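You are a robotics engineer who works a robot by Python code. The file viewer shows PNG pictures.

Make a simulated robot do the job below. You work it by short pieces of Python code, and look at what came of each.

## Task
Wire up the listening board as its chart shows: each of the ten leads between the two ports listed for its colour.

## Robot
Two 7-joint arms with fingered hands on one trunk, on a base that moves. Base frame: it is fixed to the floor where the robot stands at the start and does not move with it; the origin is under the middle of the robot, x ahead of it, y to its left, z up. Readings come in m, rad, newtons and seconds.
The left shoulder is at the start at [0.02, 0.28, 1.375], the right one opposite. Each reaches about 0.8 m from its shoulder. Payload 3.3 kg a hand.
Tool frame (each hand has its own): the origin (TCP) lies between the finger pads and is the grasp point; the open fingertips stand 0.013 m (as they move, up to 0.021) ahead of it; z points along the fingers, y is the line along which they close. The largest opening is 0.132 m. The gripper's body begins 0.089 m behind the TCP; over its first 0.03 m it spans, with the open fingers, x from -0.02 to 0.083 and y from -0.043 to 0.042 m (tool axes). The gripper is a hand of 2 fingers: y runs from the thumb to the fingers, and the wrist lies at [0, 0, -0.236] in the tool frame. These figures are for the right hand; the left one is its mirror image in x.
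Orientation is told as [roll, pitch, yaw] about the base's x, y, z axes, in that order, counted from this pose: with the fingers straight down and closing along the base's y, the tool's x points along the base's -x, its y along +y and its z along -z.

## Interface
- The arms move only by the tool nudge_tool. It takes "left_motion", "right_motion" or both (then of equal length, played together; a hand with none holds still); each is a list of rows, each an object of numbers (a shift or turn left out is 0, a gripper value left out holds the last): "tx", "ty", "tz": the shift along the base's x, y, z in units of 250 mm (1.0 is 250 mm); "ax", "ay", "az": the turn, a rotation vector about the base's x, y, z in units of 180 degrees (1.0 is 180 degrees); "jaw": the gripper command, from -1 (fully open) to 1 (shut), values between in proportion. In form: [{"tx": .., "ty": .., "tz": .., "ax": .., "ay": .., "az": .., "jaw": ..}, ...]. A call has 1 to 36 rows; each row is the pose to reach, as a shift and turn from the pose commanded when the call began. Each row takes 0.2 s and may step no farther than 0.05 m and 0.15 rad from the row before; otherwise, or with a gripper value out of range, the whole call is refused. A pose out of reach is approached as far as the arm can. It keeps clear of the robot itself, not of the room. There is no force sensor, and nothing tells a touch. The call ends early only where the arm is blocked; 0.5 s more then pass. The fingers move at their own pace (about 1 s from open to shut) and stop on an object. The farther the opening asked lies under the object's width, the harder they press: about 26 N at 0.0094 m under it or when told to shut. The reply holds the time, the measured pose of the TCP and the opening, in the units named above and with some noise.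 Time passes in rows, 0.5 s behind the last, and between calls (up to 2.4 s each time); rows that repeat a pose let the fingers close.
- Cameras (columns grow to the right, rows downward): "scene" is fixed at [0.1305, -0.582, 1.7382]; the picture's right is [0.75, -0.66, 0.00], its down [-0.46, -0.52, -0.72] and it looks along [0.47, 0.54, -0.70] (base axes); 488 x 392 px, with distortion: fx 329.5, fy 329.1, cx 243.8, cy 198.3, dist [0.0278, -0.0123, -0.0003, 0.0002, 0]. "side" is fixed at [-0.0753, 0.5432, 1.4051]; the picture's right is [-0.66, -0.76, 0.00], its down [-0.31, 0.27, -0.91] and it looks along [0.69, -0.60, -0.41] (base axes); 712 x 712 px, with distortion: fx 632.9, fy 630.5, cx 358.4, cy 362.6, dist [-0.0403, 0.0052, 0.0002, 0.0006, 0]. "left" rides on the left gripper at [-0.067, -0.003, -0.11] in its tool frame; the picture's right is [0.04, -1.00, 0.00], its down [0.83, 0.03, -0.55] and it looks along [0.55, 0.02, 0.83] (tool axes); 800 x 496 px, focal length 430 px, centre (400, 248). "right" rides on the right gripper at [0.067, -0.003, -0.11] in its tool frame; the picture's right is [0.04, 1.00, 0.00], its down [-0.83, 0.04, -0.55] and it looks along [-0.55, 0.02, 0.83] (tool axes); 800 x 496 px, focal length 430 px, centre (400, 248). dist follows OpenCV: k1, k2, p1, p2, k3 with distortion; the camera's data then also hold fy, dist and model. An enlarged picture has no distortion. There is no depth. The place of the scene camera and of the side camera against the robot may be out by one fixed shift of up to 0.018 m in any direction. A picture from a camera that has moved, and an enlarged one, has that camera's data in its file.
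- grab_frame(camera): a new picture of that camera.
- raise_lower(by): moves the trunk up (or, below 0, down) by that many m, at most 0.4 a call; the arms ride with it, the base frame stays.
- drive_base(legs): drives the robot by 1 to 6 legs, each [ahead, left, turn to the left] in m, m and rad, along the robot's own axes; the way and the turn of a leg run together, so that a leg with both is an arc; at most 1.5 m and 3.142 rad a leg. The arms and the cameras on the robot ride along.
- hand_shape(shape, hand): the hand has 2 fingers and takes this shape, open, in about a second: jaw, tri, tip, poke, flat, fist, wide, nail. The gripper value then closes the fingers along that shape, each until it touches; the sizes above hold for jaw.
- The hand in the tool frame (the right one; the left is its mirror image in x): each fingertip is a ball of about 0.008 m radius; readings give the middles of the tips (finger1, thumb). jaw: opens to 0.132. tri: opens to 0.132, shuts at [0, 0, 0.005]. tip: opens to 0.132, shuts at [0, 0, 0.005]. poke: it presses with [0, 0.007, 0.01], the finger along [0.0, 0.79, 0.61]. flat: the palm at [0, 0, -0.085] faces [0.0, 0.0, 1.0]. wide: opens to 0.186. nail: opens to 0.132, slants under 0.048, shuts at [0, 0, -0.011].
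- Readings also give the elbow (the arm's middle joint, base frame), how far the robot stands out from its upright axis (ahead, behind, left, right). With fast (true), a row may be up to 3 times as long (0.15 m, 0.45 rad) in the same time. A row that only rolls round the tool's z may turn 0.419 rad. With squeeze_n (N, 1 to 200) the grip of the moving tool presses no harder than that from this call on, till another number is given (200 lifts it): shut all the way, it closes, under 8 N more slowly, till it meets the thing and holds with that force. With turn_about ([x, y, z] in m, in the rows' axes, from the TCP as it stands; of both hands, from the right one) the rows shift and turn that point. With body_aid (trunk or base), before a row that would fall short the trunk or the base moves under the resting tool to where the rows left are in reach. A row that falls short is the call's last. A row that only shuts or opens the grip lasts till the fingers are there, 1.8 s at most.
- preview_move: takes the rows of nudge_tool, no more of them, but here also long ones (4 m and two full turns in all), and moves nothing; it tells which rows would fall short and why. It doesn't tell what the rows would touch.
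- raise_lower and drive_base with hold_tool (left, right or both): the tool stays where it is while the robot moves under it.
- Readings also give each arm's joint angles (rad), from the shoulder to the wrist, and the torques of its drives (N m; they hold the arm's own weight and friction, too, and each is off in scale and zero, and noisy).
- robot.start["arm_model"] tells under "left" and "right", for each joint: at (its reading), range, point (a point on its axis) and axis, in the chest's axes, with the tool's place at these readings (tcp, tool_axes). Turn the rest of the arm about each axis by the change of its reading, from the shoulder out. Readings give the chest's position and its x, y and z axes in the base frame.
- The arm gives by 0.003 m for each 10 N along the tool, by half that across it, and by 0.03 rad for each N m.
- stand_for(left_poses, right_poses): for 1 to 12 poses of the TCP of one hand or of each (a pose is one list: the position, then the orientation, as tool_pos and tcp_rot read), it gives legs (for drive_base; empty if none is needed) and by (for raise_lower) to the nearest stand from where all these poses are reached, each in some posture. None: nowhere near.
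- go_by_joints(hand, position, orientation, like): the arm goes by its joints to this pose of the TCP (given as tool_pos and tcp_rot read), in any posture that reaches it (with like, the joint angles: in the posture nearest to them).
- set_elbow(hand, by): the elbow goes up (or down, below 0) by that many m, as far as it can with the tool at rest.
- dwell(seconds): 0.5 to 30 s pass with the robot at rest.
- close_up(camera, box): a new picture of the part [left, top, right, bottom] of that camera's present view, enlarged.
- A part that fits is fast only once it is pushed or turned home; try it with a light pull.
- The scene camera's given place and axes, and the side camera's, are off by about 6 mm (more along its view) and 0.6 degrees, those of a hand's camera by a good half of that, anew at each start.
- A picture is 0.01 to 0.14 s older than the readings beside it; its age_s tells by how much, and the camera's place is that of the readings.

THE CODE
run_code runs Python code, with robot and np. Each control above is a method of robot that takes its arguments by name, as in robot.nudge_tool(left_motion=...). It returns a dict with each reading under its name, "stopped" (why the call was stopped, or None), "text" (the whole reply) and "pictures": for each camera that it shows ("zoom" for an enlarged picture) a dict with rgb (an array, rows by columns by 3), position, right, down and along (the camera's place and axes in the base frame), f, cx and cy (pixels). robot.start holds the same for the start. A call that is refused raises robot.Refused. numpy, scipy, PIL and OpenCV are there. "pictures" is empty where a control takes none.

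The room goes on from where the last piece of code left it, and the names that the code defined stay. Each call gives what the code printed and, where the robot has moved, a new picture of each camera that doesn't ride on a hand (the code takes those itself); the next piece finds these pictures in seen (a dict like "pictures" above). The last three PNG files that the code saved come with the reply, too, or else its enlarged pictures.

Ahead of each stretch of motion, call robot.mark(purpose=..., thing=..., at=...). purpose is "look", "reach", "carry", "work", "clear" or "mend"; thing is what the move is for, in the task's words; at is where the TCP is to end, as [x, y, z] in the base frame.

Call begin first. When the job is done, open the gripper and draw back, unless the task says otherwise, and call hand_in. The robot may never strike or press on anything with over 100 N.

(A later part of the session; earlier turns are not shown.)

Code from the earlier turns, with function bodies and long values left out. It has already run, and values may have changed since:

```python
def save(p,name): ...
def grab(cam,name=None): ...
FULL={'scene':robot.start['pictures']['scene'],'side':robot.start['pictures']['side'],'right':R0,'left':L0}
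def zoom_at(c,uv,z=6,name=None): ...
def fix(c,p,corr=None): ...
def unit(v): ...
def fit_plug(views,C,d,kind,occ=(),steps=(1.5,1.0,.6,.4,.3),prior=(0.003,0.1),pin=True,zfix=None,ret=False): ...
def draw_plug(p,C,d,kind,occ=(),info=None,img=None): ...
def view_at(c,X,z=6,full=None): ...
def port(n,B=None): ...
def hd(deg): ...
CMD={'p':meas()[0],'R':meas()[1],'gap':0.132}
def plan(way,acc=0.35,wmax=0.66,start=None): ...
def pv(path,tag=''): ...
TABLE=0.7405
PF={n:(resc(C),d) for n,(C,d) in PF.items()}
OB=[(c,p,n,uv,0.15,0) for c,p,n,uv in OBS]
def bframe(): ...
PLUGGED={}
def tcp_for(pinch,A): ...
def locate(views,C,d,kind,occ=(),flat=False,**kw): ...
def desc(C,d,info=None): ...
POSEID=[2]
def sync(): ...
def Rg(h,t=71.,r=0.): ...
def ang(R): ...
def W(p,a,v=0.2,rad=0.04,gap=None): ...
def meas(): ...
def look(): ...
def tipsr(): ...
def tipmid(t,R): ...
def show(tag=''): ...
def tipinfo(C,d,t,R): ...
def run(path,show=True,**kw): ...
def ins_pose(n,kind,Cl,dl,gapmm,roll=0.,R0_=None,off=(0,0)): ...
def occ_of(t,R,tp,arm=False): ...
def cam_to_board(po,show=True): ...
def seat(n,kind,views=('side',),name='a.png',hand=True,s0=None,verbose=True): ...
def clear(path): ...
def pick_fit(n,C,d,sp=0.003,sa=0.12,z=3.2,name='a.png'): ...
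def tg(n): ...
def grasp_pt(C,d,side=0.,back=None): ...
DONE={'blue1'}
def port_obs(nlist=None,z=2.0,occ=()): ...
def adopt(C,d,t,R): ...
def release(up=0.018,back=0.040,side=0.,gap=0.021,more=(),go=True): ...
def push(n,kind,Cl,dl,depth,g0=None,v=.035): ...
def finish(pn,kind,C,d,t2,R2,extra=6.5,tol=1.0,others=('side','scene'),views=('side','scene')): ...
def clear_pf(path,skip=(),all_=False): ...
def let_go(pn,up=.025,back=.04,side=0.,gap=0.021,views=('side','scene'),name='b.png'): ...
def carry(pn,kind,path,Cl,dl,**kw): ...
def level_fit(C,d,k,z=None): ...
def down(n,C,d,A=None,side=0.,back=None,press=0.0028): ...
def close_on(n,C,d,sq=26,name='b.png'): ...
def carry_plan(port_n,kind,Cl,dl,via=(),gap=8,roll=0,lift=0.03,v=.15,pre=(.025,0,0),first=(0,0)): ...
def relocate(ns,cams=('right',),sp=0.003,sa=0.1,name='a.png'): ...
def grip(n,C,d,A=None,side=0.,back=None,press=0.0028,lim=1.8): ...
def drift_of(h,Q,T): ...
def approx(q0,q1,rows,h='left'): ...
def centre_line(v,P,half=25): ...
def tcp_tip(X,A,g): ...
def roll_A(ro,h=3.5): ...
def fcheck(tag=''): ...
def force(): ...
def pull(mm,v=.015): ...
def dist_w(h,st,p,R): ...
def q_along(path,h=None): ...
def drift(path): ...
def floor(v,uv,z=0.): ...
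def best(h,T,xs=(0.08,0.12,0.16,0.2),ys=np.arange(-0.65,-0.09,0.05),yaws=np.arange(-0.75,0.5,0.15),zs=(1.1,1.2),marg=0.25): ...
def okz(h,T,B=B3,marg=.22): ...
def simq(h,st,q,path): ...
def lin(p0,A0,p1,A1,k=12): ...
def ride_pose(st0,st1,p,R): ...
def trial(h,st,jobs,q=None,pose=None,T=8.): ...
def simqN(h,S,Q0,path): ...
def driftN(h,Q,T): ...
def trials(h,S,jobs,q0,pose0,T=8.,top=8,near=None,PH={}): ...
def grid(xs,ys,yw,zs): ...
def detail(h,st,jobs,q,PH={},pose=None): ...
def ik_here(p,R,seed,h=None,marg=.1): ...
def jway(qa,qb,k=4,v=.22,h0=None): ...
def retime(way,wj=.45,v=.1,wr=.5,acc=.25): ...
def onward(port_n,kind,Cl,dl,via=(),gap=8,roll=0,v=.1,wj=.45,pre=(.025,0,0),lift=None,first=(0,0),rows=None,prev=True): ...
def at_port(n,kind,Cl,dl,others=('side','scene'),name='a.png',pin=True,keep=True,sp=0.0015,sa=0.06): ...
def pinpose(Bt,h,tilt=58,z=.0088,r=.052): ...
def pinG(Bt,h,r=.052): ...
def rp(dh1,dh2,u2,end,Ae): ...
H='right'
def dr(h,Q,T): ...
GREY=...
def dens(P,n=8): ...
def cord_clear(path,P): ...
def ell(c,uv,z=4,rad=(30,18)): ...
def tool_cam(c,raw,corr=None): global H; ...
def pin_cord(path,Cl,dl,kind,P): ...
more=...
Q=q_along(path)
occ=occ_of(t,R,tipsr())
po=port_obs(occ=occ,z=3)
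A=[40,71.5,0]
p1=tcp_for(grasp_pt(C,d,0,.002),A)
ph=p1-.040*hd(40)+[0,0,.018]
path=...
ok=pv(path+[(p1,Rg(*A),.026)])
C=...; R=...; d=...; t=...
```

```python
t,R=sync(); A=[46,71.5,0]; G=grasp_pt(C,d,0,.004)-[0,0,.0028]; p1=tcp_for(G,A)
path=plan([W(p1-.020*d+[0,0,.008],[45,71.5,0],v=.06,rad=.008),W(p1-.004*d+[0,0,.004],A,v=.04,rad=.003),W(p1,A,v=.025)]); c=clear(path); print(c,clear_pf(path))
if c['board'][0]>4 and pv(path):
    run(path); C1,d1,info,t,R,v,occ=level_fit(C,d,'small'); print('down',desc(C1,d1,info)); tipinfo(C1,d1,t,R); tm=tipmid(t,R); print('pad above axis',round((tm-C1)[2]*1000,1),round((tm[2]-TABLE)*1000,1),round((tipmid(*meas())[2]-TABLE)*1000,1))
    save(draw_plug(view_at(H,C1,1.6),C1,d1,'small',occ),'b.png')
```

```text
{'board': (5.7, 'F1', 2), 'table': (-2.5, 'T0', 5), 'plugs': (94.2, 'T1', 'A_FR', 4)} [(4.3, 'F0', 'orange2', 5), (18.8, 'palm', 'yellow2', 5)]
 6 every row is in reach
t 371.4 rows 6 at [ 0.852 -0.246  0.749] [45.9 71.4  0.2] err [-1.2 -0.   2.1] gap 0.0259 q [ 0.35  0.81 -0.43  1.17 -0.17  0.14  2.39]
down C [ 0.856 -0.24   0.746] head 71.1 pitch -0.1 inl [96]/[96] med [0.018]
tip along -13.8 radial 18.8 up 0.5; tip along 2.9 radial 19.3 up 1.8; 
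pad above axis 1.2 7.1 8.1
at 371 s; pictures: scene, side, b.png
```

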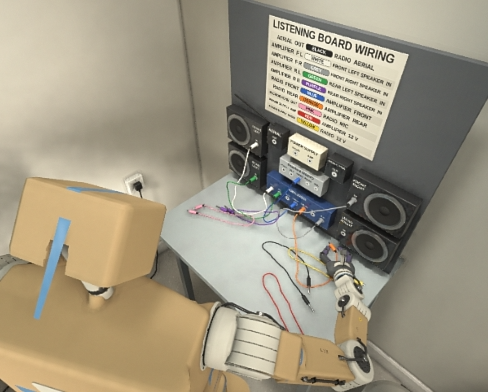

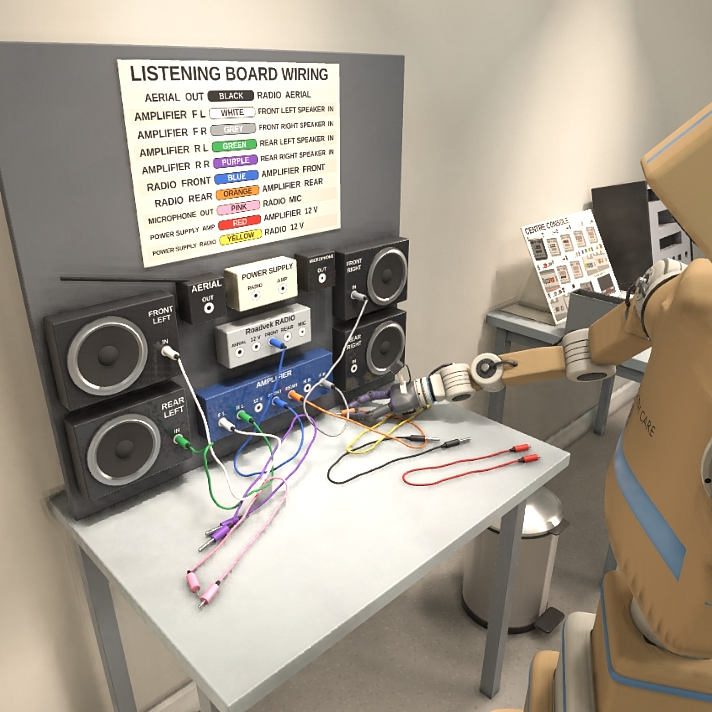

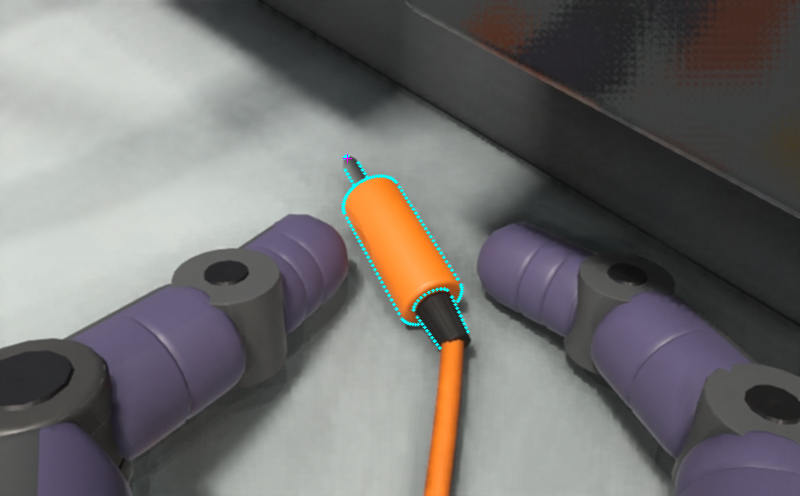

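```python
pp=CMD['p']+.0018*d1; run([(pp,CMD['R'],CMD['gap']),(pp,CMD['R'],0.0),(pp,CMD['R'],0.0)],squeeze_n=26)
p,t,R=look(); occ=occ_of(t,R,tipsr()); v=view_at(H,C1,2.6)
C2,d2,info=locate([v],C1,hd(52),'small',occ,sp=.002,sa=.15,flat=True); C2,d2,info=fit_plug([v],C2,d2,'small',occ,steps=(.5,.4,.3,.3),prior=(0.002,0.015)); print(desc(C2,d2,info)); tipinfo(C2,d2,t,R)
Cl,dl=(C2-t)@R,d2@R; print(Cl,dl); save(draw_plug(v,C2,d2,'small',occ),'b.png')
```

```text
t 372.5 rows 3 at [ 0.853 -0.244  0.749] [45.7 71.4  0.2] err [-0.7  0.3  2.2] gap 0.0079 q [ 0.35  0.8  -0.43  1.17 -0.17  0.13  2.39]
C [ 0.858 -0.239  0.746] head 55.2 pitch 1.3 inl [64]/[66] med [0.027]
tip along -5.8 radial 11.6 up 1.6; tip along -1.6 radial 14.8 up 2.2; 
[-0.001  0.001  0.009] [ 0.333 -0.164  0.929]
at 373 s; pictures: scene, side, b.png
```

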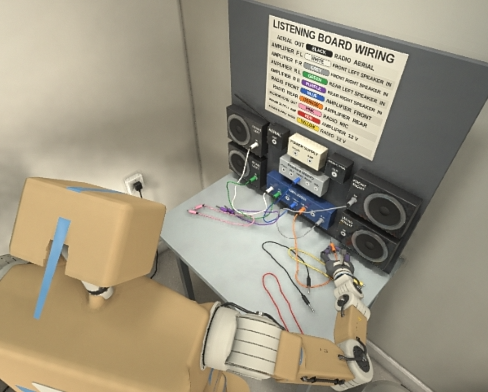

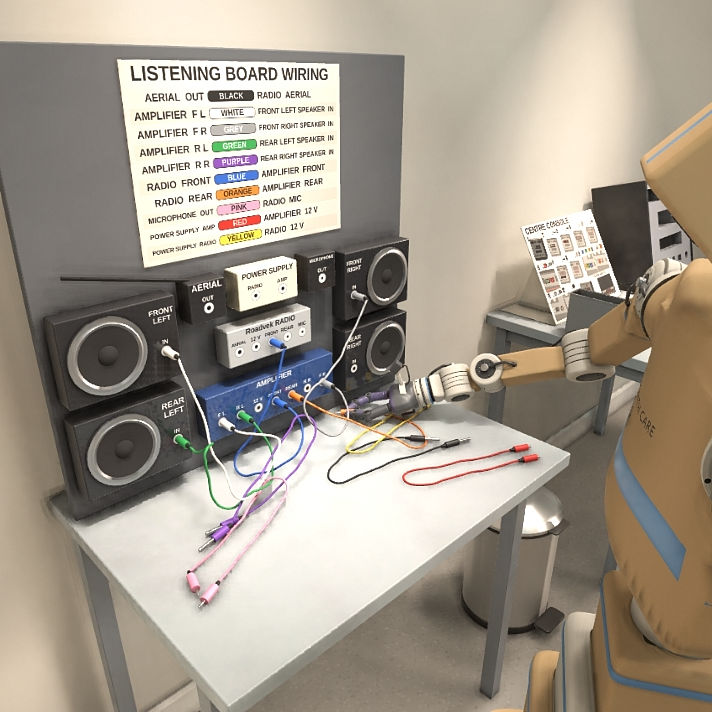

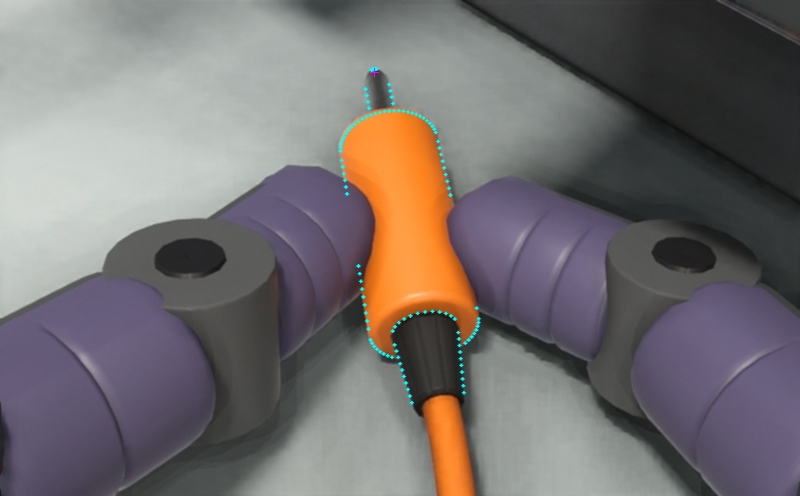

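```python
pn='R_REAR'; kind='small'; print(port(pn)); Cl0,dl0=Cl.copy(),dl.copy(); dl=unit(np.array([dl[0],-.03,dl[2]])); Cl=np.array([Cl[0],-.0005,Cl[2]])
t=CMD['p']; via=[(t+[0,0,.006]-.004*hd(40),0.),(t+[0,0,.014]-.04*hd(25),.05),([.745,-.262,.83],.3),([.712,-.18,.93],.65),([.74,-.105,.975],.92)]
path,ok=onward(pn,kind,Cl,dl,via=via,gap=6,roll=20,lift=None,rows=None,pre=(.02,-.003,.002),wj=.42)
print(pin_cord(path,Cl,dl,kind,GREY),cord_clear(path,GREY),clear(path[:8])); print(q_along(path)[::6].round(2)); print([((x[0]-t)*1000).round().tolist() for x in path[:7]])
```

```text
[ 0.848 -0.086  0.967]
50 {'board': (10.5, 'F1', 0), 'table': (6.7, 'F0', 0), 'plugs': (10.9, 'T0', 'R_FRONT', 47)} pin (4.3, 49) seated (5.5, 'T0', 'R_FRONT', 1) drift (-0.083, 0.133, array([ 0.76, -0.17, -0.33,  1.53,  1.18, -0.8 ,  1.32]))
 26 right hand would fall short: row 21, 22 (row 21: the arm would meet the robot's body; short by 0.019 m and 0.052 rad; another posture of the arm reaches the last pose; with body_aid the robot looks for a place from which the rows are in reach)
(15.3, 37) (25.9, 'F1', 49, [0.78, -0.153, 0.933]) {'board': (7.2, 'F1', 1), 'table': (1.5, 'T0', 0), 'plugs': (89.9, 'T0', 'A_FR', 7)}
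[[ 0.35  0.8  -0.43  1.17 -0.17  0.13  2.39]
 [ 0.15  0.87 -0.34  1.44 -0.09 -0.02  2.47]
 [-0.06  0.92 -0.25  1.79  0.03 -0.3   2.55]
 [-0.08  0.85 -0.23  2.12  0.14 -0.71  2.51]
 [ 0.08  0.62 -0.33  2.24  0.4  -1.01  2.17]
 [ 0.22  0.4  -0.46  2.24  0.88 -1.1   1.63]
 [ 0.39  0.15 -0.51  2.19  1.35 -1.05  1.08]
 [ 0.56 -0.15 -0.42  1.98  1.44 -0.87  0.9 ]
 [ 0.74 -0.18 -0.35  1.6   1.26 -0.8   1.25]]
[[-2.0, -2.0, 4.0], [-9.0, -5.0, 7.0], [-16.0, -8.0, 9.0], [-24.0, -11.0, 11.0], [-31.0, -13.0, 15.0], [-38.0, -15.0, 19.0], [-44.0, -16.0, 24.0]]
at 373 s; pictures: scene, side
```

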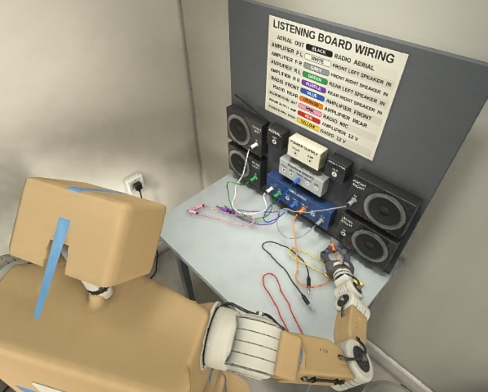

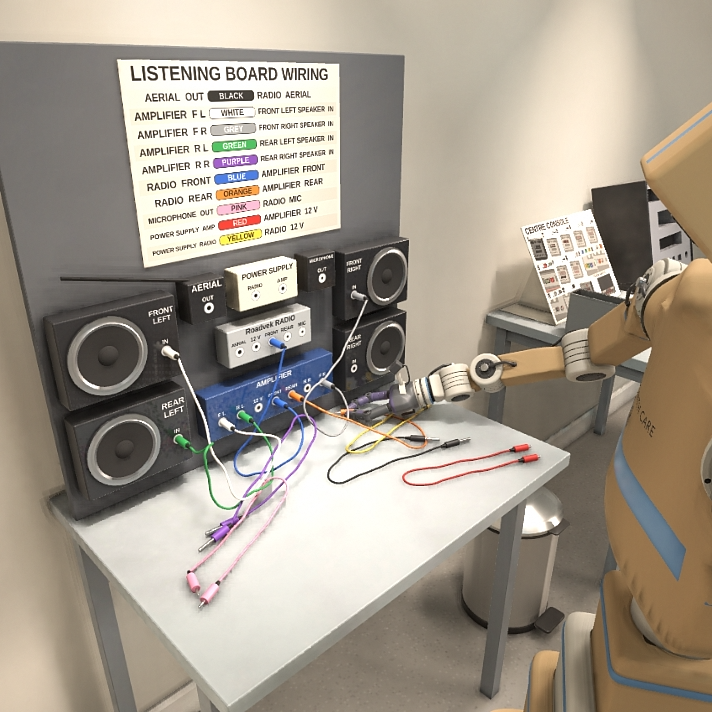

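```python
for roll,fr in ((30,([.15,.3,.3],[.3,.6,.7],[.6,.9,1.])),(25,([.1,.3,.3],[.3,.6,.7],[.55,.9,1.]))):
    via=[(t+[0,0,.006]-.004*hd(40),0.),(t+[0,0,.014]-.04*hd(25),.05),([.75,-.255,.83],fr[0]),([.728,-.175,.935],fr[1]),([.755,-.115,.975],fr[2])]
    path,ok=onward(pn,kind,Cl,dl,via=via,gap=6,roll=roll,lift=None,rows=None,pre=(.012,-.003,.002),wj=.42)
    Q=q_along(path); print(pin_cord(path,Cl,dl,kind,GREY),cord_clear(path,GREY),Q[:,1].min().round(2),Q[:,4].max().round(2))
```

```text
55 {'board': (10.8, 'F1', 0), 'table': (6.7, 'F0', 0), 'plugs': (13.2, 'T0', 'R_FRONT', 52)} pin (4.3, 54) seated (9.4, 'T0', 'R_FRONT', 1) drift (0.057, 0.062, array([ 1.09,  0.53, -1.25,  1.65,  0.79, -1.39,  2.79]))
 29 every row is in reach
(5.9, 25) (19.3, 'F1', 54, [0.78, -0.153, 0.933]) 0.47 0.83
52 {'board': (10.6, 'F1', 0), 'table': (6.7, 'F0', 0), 'plugs': (12.2, 'T0', 'R_FRONT', 49)} pin (4.3, 51) seated (7.6, 'T0', 'R_FRONT', 1) drift (0.07, 0.055, array([ 1.15,  0.56, -1.28,  1.66,  0.55, -1.45,  2.96]))
 27 every row is in reach
(5.9, 24) (21.7, 'F0', 32, [0.784, -0.162, 0.939]) 0.55 0.56
at 373 s; pictures: scene, side
```

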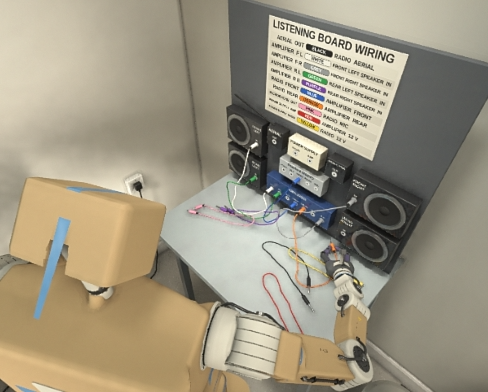

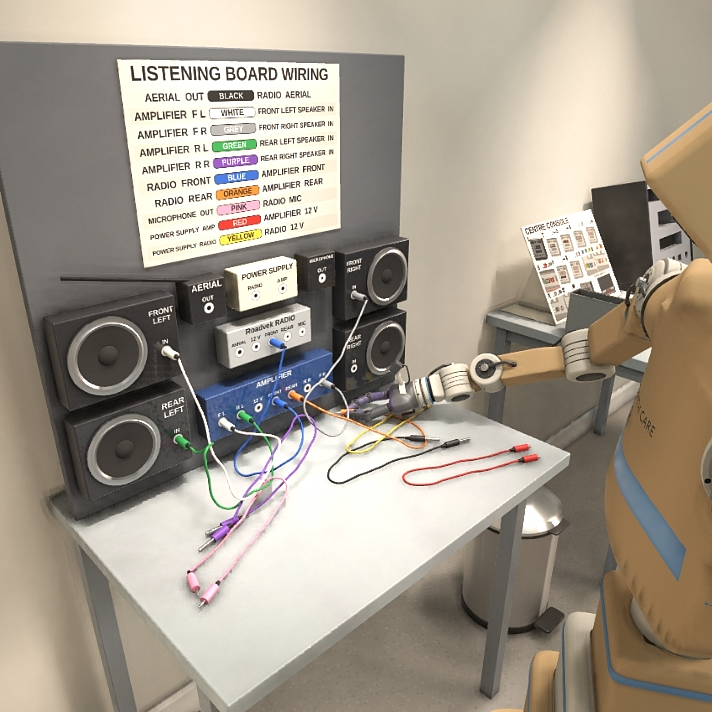

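```python
import io,contextlib
def quiet(f,*a,**k):
    with contextlib.redirect_stdout(io.StringIO()): return f(*a,**k)
for roll in (22,30):
  for f1,f2,f3 in ((.2,.4,.7),(.25,.47,.75),(.28,.55,.82)):
    via=[(t+[0,0,.006]-.004*hd(40),0.),(t+[0,0,.014]-.04*hd(25),.05),([.745,-.258,.83],[f1,.3,.3]),([.72,-.178,.935],[f2,.6,.7]),([.752,-.112,.975],[f3,.9,1.])]
    path,ok=quiet(onward,pn,kind,Cl,dl,via=via,gap=6,roll=roll,lift=None,rows=None,pre=(.012,-.003,.002),wj=.42,prev=False)
    Q=q_along(path); print(roll,f1,len(path),pin_cord(path,Cl,dl,kind,GREY),cord_clear(path,GREY)[:2],Q[:,1].min().round(2),Q[:,4].max().round(2),Q[:,5].min().round(2),drift(path))
```

```text
22 0.2 49 (11.0, 25) (24.6, 'F1') 0.53 0.68 -1.51 (0.081, 0.066, array([ 1.15,  0.53, -1.3 ,  1.64,  0.65, -1.47,  2.82]))
22 0.25 53 (10.5, 27) (24.6, 'F1') 0.43 1.23 -1.49 (0.046, 0.077, array([ 1.09,  0.43, -1.25,  1.56,  1.1 , -1.41,  2.34]))
22 0.28 51 (10.1, 31) (24.6, 'F1') -0.01 1.44 -1.21 (-0.063, 0.123, array([ 0.8 , -0.01, -0.54,  1.52,  1.25, -0.94,  1.52]))
30 0.2 48 (11.2, 24) (19.3, 'F1') 0.55 0.76 -1.44 (0.081, 0.062, array([ 1.1 ,  0.55, -1.26,  1.66,  0.72, -1.4 ,  2.86]))
30 0.25 49 (10.7, 25) (19.3, 'F1') 0.46 1.1 -1.41 (0.062, 0.075, array([ 1.03,  0.46, -1.18,  1.62,  1.  , -1.35,  2.52]))
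30 0.28 48 (10.3, 28) (19.3, 'F1') 0.21 1.44 -1.23 (-0.021, 0.112, array([ 0.84,  0.21, -0.79,  1.58,  1.2 , -1.12,  1.96]))
at 373 s; pictures: none, as the robot has not moved
```

```python
f1,f2,f3=.27,.52,.80
via=[(t+[0,0,.006]-.004*hd(40),0.),(t+[0,0,.014]-.04*hd(25),.05),([.743,-.258,.83],[f1,.3,.3]),([.718,-.178,.935],[f2,.6,.7]),([.752,-.112,.975],[f3,.9,1.])]
path,ok=onward(pn,kind,Cl,dl,via=via,gap=6,roll=30,lift=None,rows=36,pre=(.012,-.003,.002),wj=.45)
print(clear(path[:6]),pin_cord(path,Cl,dl,kind,GREY))
if ok and abs(drift(path)[0])<.06: C,d,t2,R2,e1=carry(pn,kind,path,Cl,dl,sp=.002); save(FULL['right'],'b.png')
```

```text
36 {'board': (14.2, 'F1', 0), 'table': (8.6, 'F0', 0), 'plugs': (13.2, 'T0', 'R_FRONT', 33)} pin (4.3, 35) seated (9.4, 'T0', 'R_FRONT', 1) drift (0.005, 0.141, array([ 0.89,  0.29, -0.91,  1.58,  1.19, -1.19,  2.1 ]))
 19 every row is in reach
{'board': (7.8, 'F1', 0), 'table': (2.1, 'T0', 0), 'plugs': (88.7, 'T0', 'A_FR', 5)} (11.6, 20)
t 381.3 rows 36 at [ 0.806 -0.091  0.972] [ 1.5 69.1 30. ] err [0.3 0.1 1.5] gap 0.0081 q [ 1.02  0.44 -1.16  1.63  1.14 -1.34  2.37]
ports ['A_12', 'R_AER', 'R_12', 'R_REAR', 'R_MIC'] cam shift [ 0.7  0.4  0.6 -2.5  0.9  1.5] rms 0.6
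hand only: gap 6.1 left -0.91 up 2.66 yaw -0.8 pitch 7.6 [78] [80]
joint:     gap 6.8 left -0.98 up 2.61 yaw 0.1 pitch 5.5 [65, 44, 0] [65, 61, 3] [0.033, 0.082, 0.302] | others [(105, [6.8, 2.6, 5.5]), (105, [6.8, 2.6, 5.5])]
tip along -3.8 radial 11.1 up -2.7; tip along -2.3 radial 12.2 up 7.2;
at 381 s; pictures: scene, side, a.png, b.png
```

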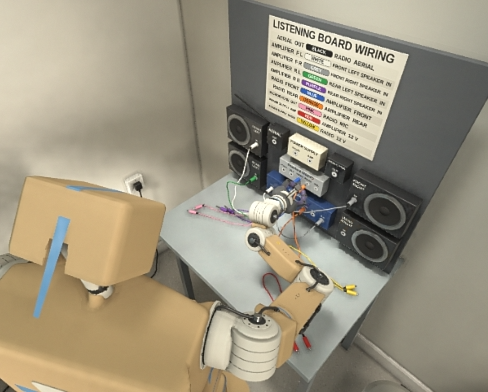

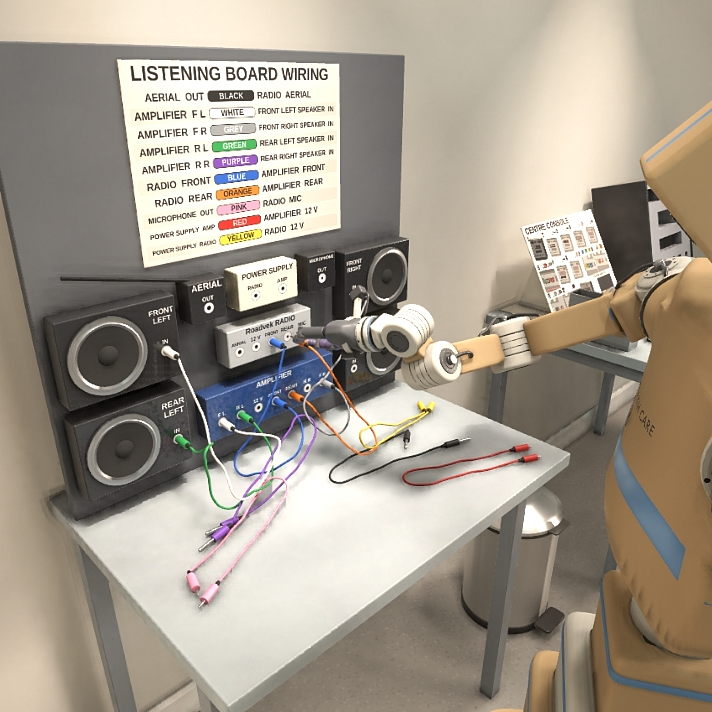

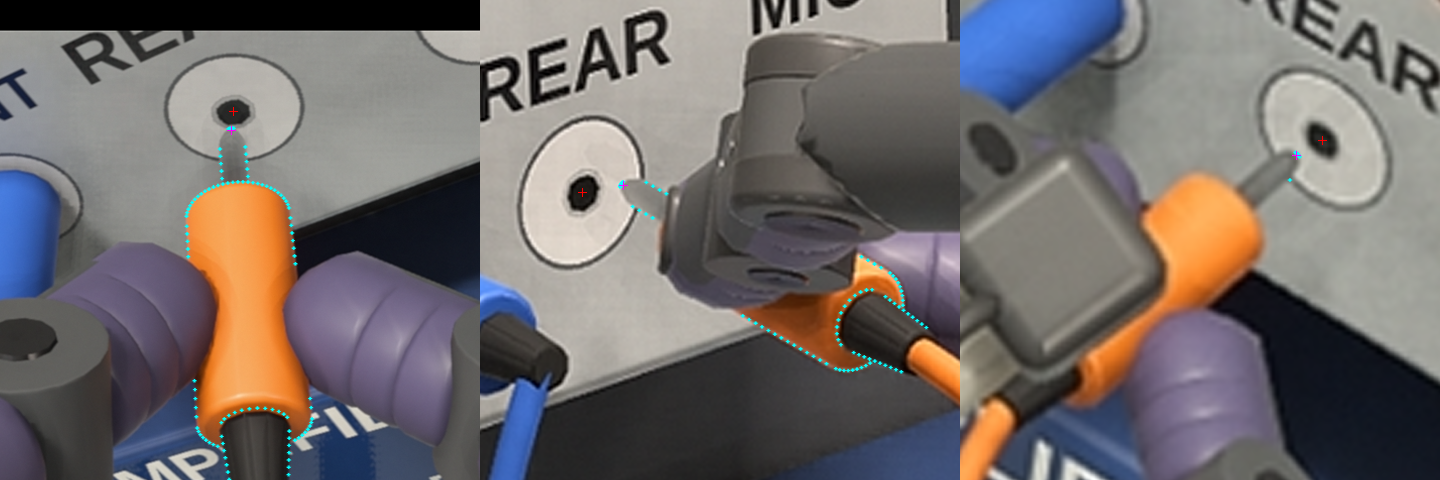

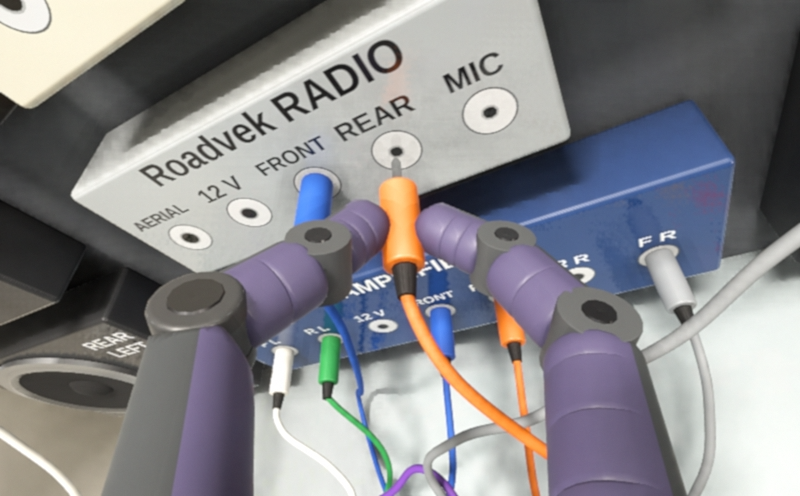

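```python
Cl,dl,ok=finish(pn,kind,C,d,t2,R2,extra=6.5,tol=0.75,others=('side',))
```

```text
{'board': (24.7, 'T0', 5), 'table': (208.4, 'F0', 0), 'plugs': (11.0, 'T0', 'R_FRONT', 5)}
t 383.1 rows 6 at [ 0.809 -0.088  0.973] [-1.7 62.7 29.5] err [-0.9  0.8  1.6] gap 0.0081 q [ 0.98  0.39 -0.98  1.62  1.   -1.41  2.34]
ports ['A_12', 'R_AER', 'R_12', 'R_REAR', 'R_MIC'] cam shift [ 1.7  0.5 -0.8 -1.9  1.8  0.8] rms 0.6
hand only: gap 3.2 left 0.19 up -0.15 yaw -1.6 pitch 2.3 [73] [75]
joint:     gap 3.8 left 0.33 up -0.37 yaw -0.5 pitch -0.0 [70, 48] [71, 77] [0.028, 0.078] | others [(118, [3.8, -0.4, -0.0]), (117, [3.8, -0.4, -0.0])]
tip along -3.6 radial 11.3 up -2.3; tip along -2.8 radial 12.0 up 8.5; 
tip changed in hand by 0.44
{'board': (1.8, 'T0', 5), 'table': (210.3, 'F0', 0), 'plugs': (10.8, 'T0', 'R_FRONT', 2)}
t 386.9 rows 6 at [ 0.831 -0.09   0.977] [-1.2 62.9 29.7] err [-1.7 -2.   5. ] gap 0.0074 q [ 0.92  0.31 -0.76  1.55  0.83 -1.3   2.31]
R_REAR stands out by mm [6.1, 3.9, None]
 pic [ 0.83  -0.091  0.978] [-1.4 62.9 29.8] err [-3.  -2.9  6.6] tips [[7.9, 3.5], [-4.7, 1.8]]
at 387 s; pictures: scene, side, b.png, a.png
```

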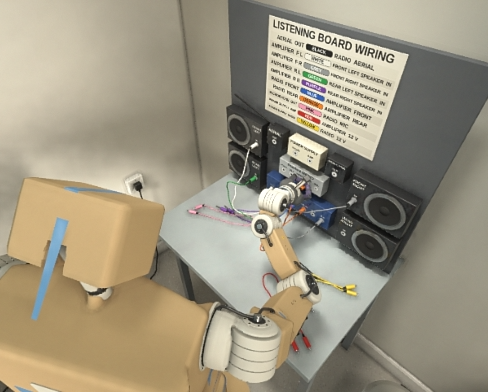

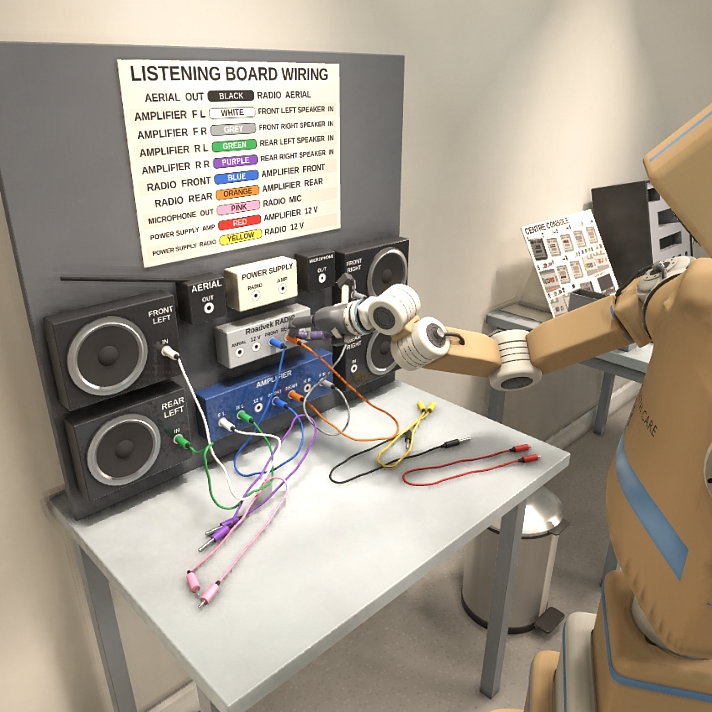

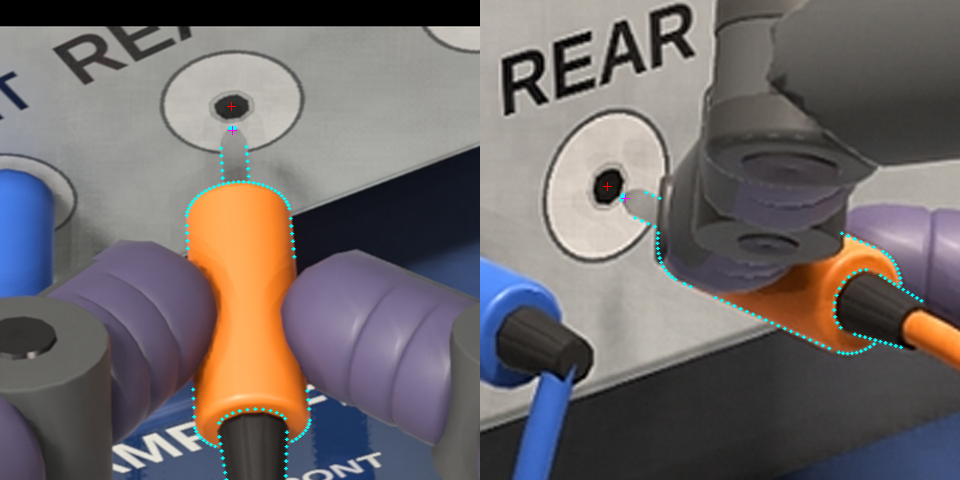

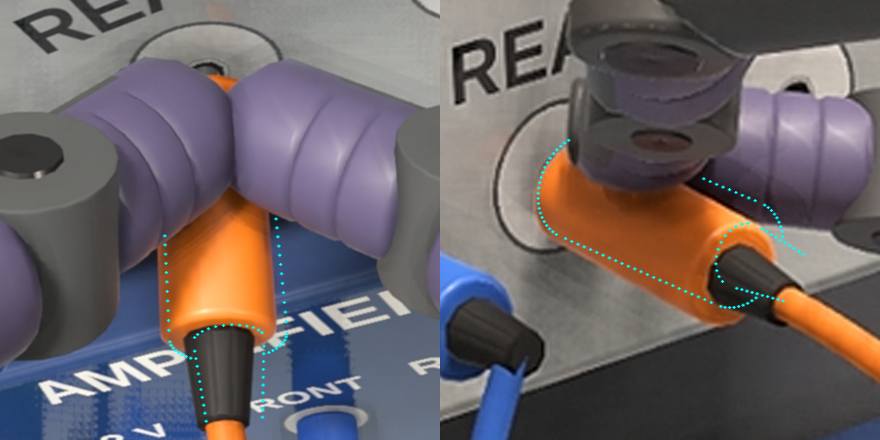

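```python
robot.mark(purpose='mend',thing='orange plug, slipped from the pinch part way in',at=[float(x) for x in CMD['p']])
b,M=bframe(); pp=CMD['p']-.003*M[0]
run([(pp+[0,0,.002],CMD['R'],.021),(pp+[0,0,.001],CMD['R'],.021),(pp,CMD['R'],.021)])
for c in ('side','scene'): FULL[c]=grab(c)
seat(pn,kind,views=('side','scene')); t,R=show(); save(FULL['right'],'b.png')
```

```text
t 388.3 rows 3 at [ 0.828 -0.089  0.975] [-1.2 62.7 29.5] err [-1.8 -0.8  2.9] gap 0.0223 q [ 0.92  0.32 -0.77  1.55  0.84 -1.31  2.31]
R_REAR stands out by mm [4.5, 2.9, None]
 pic [ 0.829 -0.088  0.974] [-1.2 62.8 29.5] err [-1.2 -0.   1.9] tips [[20.1, 5.8], [-20.2, 5.6]]
at 388 s; pictures: scene, side, a.png, b.png
```

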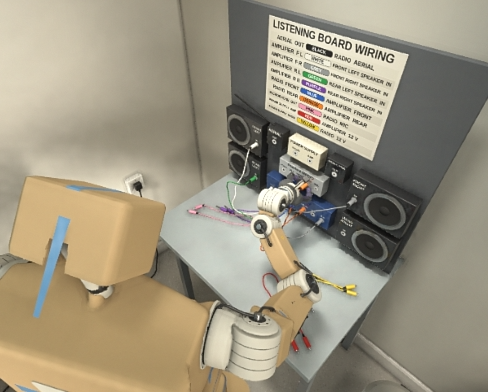

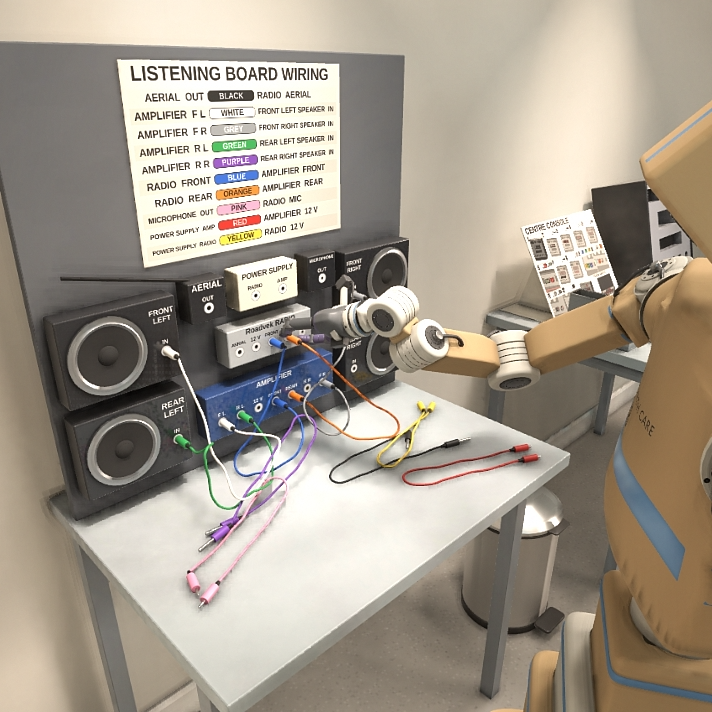

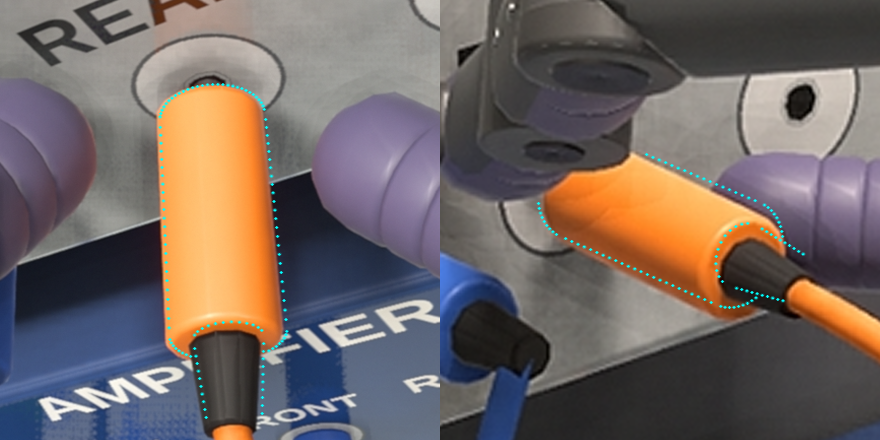

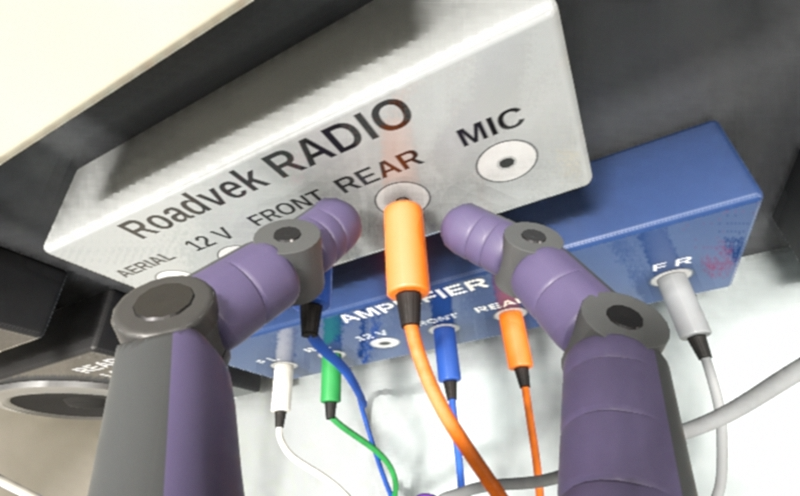

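```python
p,t,R=look(); C0=port(pn)-.019*M[0]-[0,0,.001]; d0=unit(M[0]+[0,0,.06])
C,d,t2,R2,e1=at_port(pn,kind,(C0-t)@R,d0@R,others=('side','scene'),sp=.0015,sa=.05,keep=False)
print(clear([(t2,R2,.021)]))
```

```text
ports ['R_MIC'] cam shift [ 0.6  0.3  0.5  0.  -0.1  0. ] rms 0.0
hand only: gap -9.2 left -0.47 up 1.62 yaw -1.8 pitch 3.1 [74] [76]
joint:     gap -9.6 left 0.27 up 0.41 yaw -0.9 pitch 1.7 [58, 72] [61, 88] [0.034, 0.044] | others [(130, [-9.6, 0.4, 1.7]), (129, [-9.6, 0.4, 1.7])]
tip along 4.2 radial 18.8 up -4.3; tip along 6.8 radial 22.8 up 15.5; 
{'board': (5.1, 'T0', 0), 'table': (212.0, 'F0', 0), 'plugs': (10.1, 'T0', 'R_FRONT', 0)}
at 388 s; pictures: a.png
```

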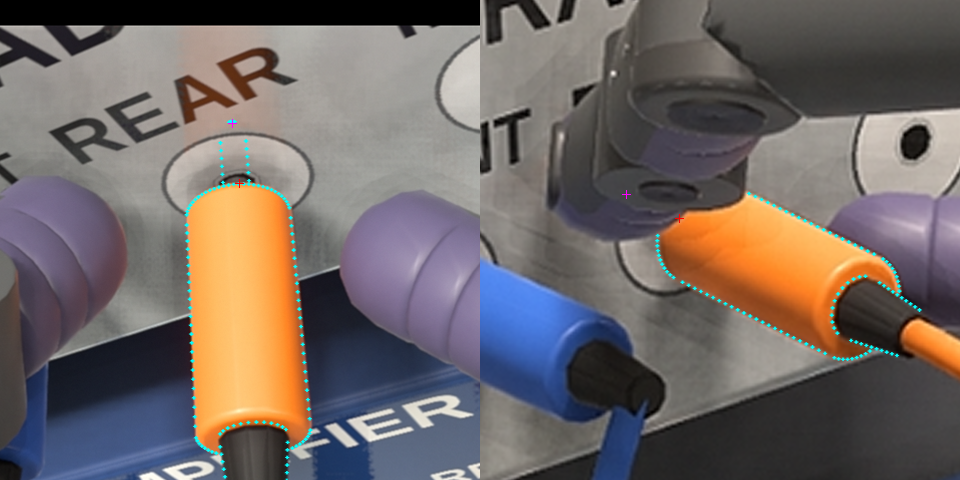

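```python
CMD.update(p=t2.copy(),R=R2.copy()); G=C-.006*d; G=G-((G-port(pn))@M[2]+.0004)*M[2]
p1=t2+(G-tipmid(t2,R2)); path=plan([W(p1,ang(R2),v=.03)])+[(p1,R2,0.0)]*2; print(((p1-t2)*1000).round(1),clear(path))
run(path,squeeze_n=26)
for c in ('side','scene'): FULL[c]=grab(c)
p,t,R=look(); C,d,t2,R2,e1=at_port(pn,kind,(C-t)@R,d@R,others=('side',),sp=.001,sa=.04,keep=False)
```

```text
[-11.4   0.3  -5.7] {'board': (8.7, 'T0', 0), 'table': (206.3, 'F0', 2), 'plugs': (6.3, 'T0', 'R_FRONT', 2)}
t 390.6 rows 5 at [ 0.819 -0.088  0.968] [-1.2 62.7 29.5] err [ 1.2 -0.4 -0.7] gap 0.0088 q [ 0.93  0.34 -0.86  1.59  0.92 -1.34  2.31]
ports ['A_12', 'R_AER', 'R_12', 'R_MIC'] cam shift [ 1.7  0.7 -0.7 -2.8  3.5 -0. ] rms 0.4
hand only: gap -10.3 left -0.13 up 0.27 yaw 0.7 pitch 3.1 [58] [58]
joint:     gap -9.8 left -0.11 up 0.18 yaw 1.3 pitch 1.7 [61, 42] [62, 61] [0.016, 0.063] | others [(98, [-9.8, 0.2, 1.7]), (94, [-9.8, 0.2, 1.8])]
tip along -7.2 radial 11.5 up -7.3; tip along -5.1 radial 12.3 up 5.2;
at 391 s; pictures: scene, side, a.png
```

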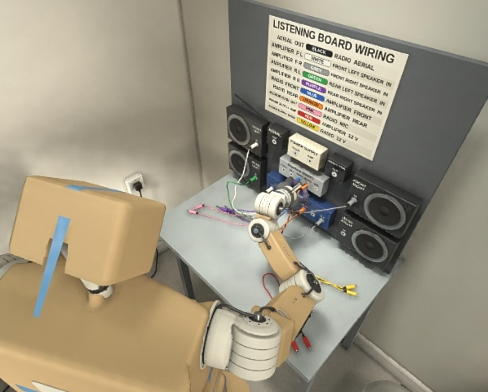

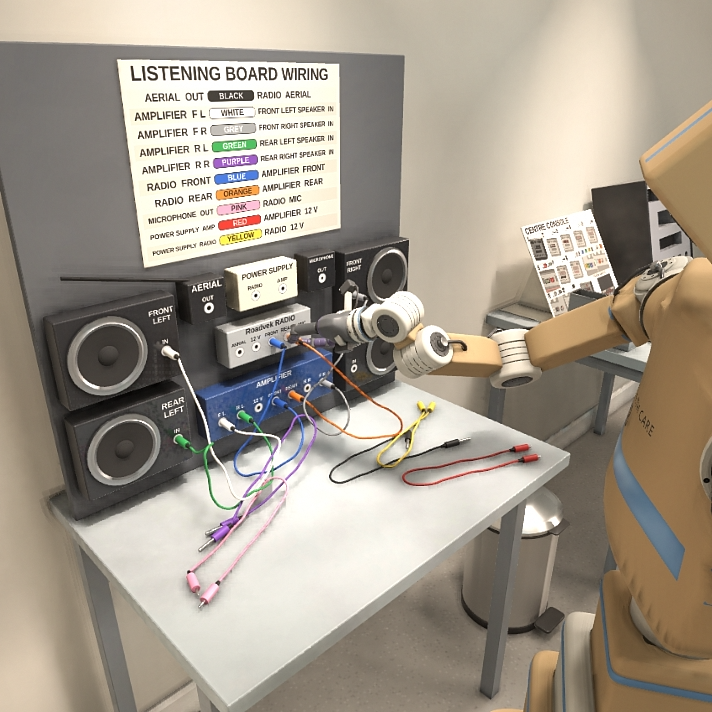

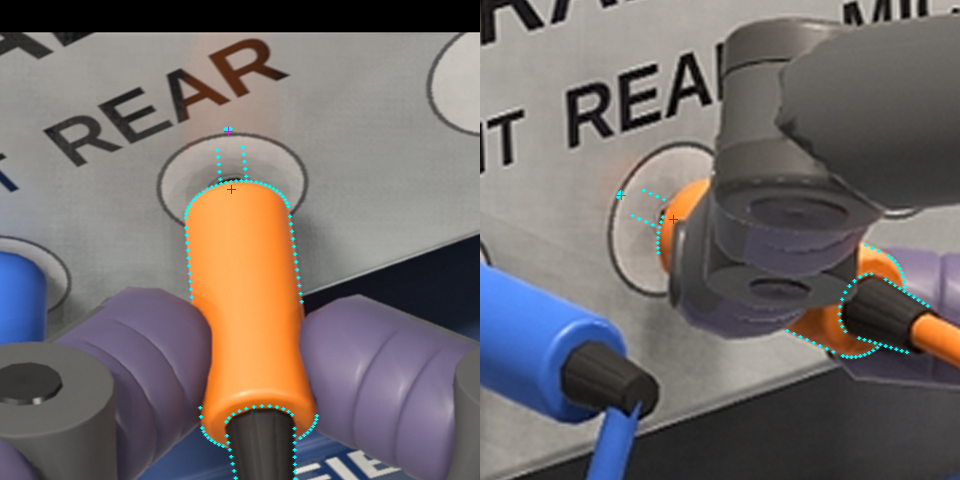

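```python
Cl,dl=adopt(C,d,t2,R2)
robot.mark(purpose='work',thing='push orange plug into its port',at=[float(x) for x in ins_pose(pn,kind,Cl,dl,-14,R0_=R2)[0]])
push(pn,kind,Cl,dl,14+7.0,v=.025)
for c in ('side','scene'): FULL[c]=grab(c)
seat(pn,kind,views=('side',)); show()
```

```text
{'board': (4.2, 'T0', 2), 'table': (206.1, 'F0', 0), 'plugs': (7.1, 'T0', 'R_FRONT', 2)}
t 391.5 rows 3 at [ 0.825 -0.087  0.968] [-3.9 60.4 29.2] err [-4.5 -1.1  0. ] gap 0.0097 q [ 0.95  0.3  -0.81  1.52  0.89 -1.35  2.31]
R_REAR stands out by mm [-0.4, -0.5]
 pic [ 0.825 -0.086  0.968] [-3.8 60.5 29.3] err [-5.  -0.2  0.4] tips [[12.5, 5.3], [-10.3, 2.6]]
at 392 s; pictures: scene, side, a.png
```

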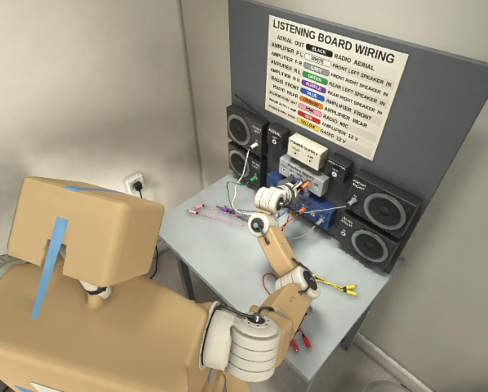

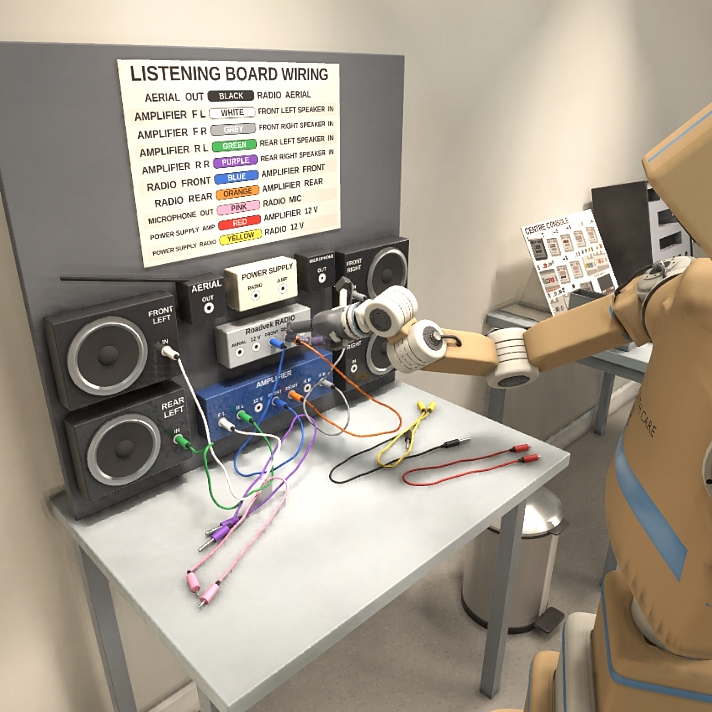

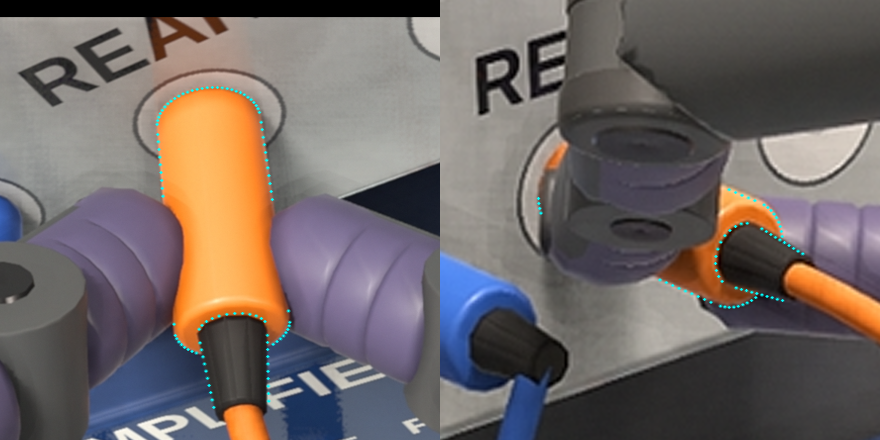

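```python
DONE.add('orange2')
V2=fix('side',zoom_at('side',(262,490),2.8)); save(V2,'a.png'); V3=fix('side',zoom_at('side',(248,495),6)); save(V3,'b.png'); Vs=fix('scene',zoom_at('scene',(232,208),5)); save(Vs,'c.png')
```

```text
at 392 s; pictures: a.png, b.png, c.png
```

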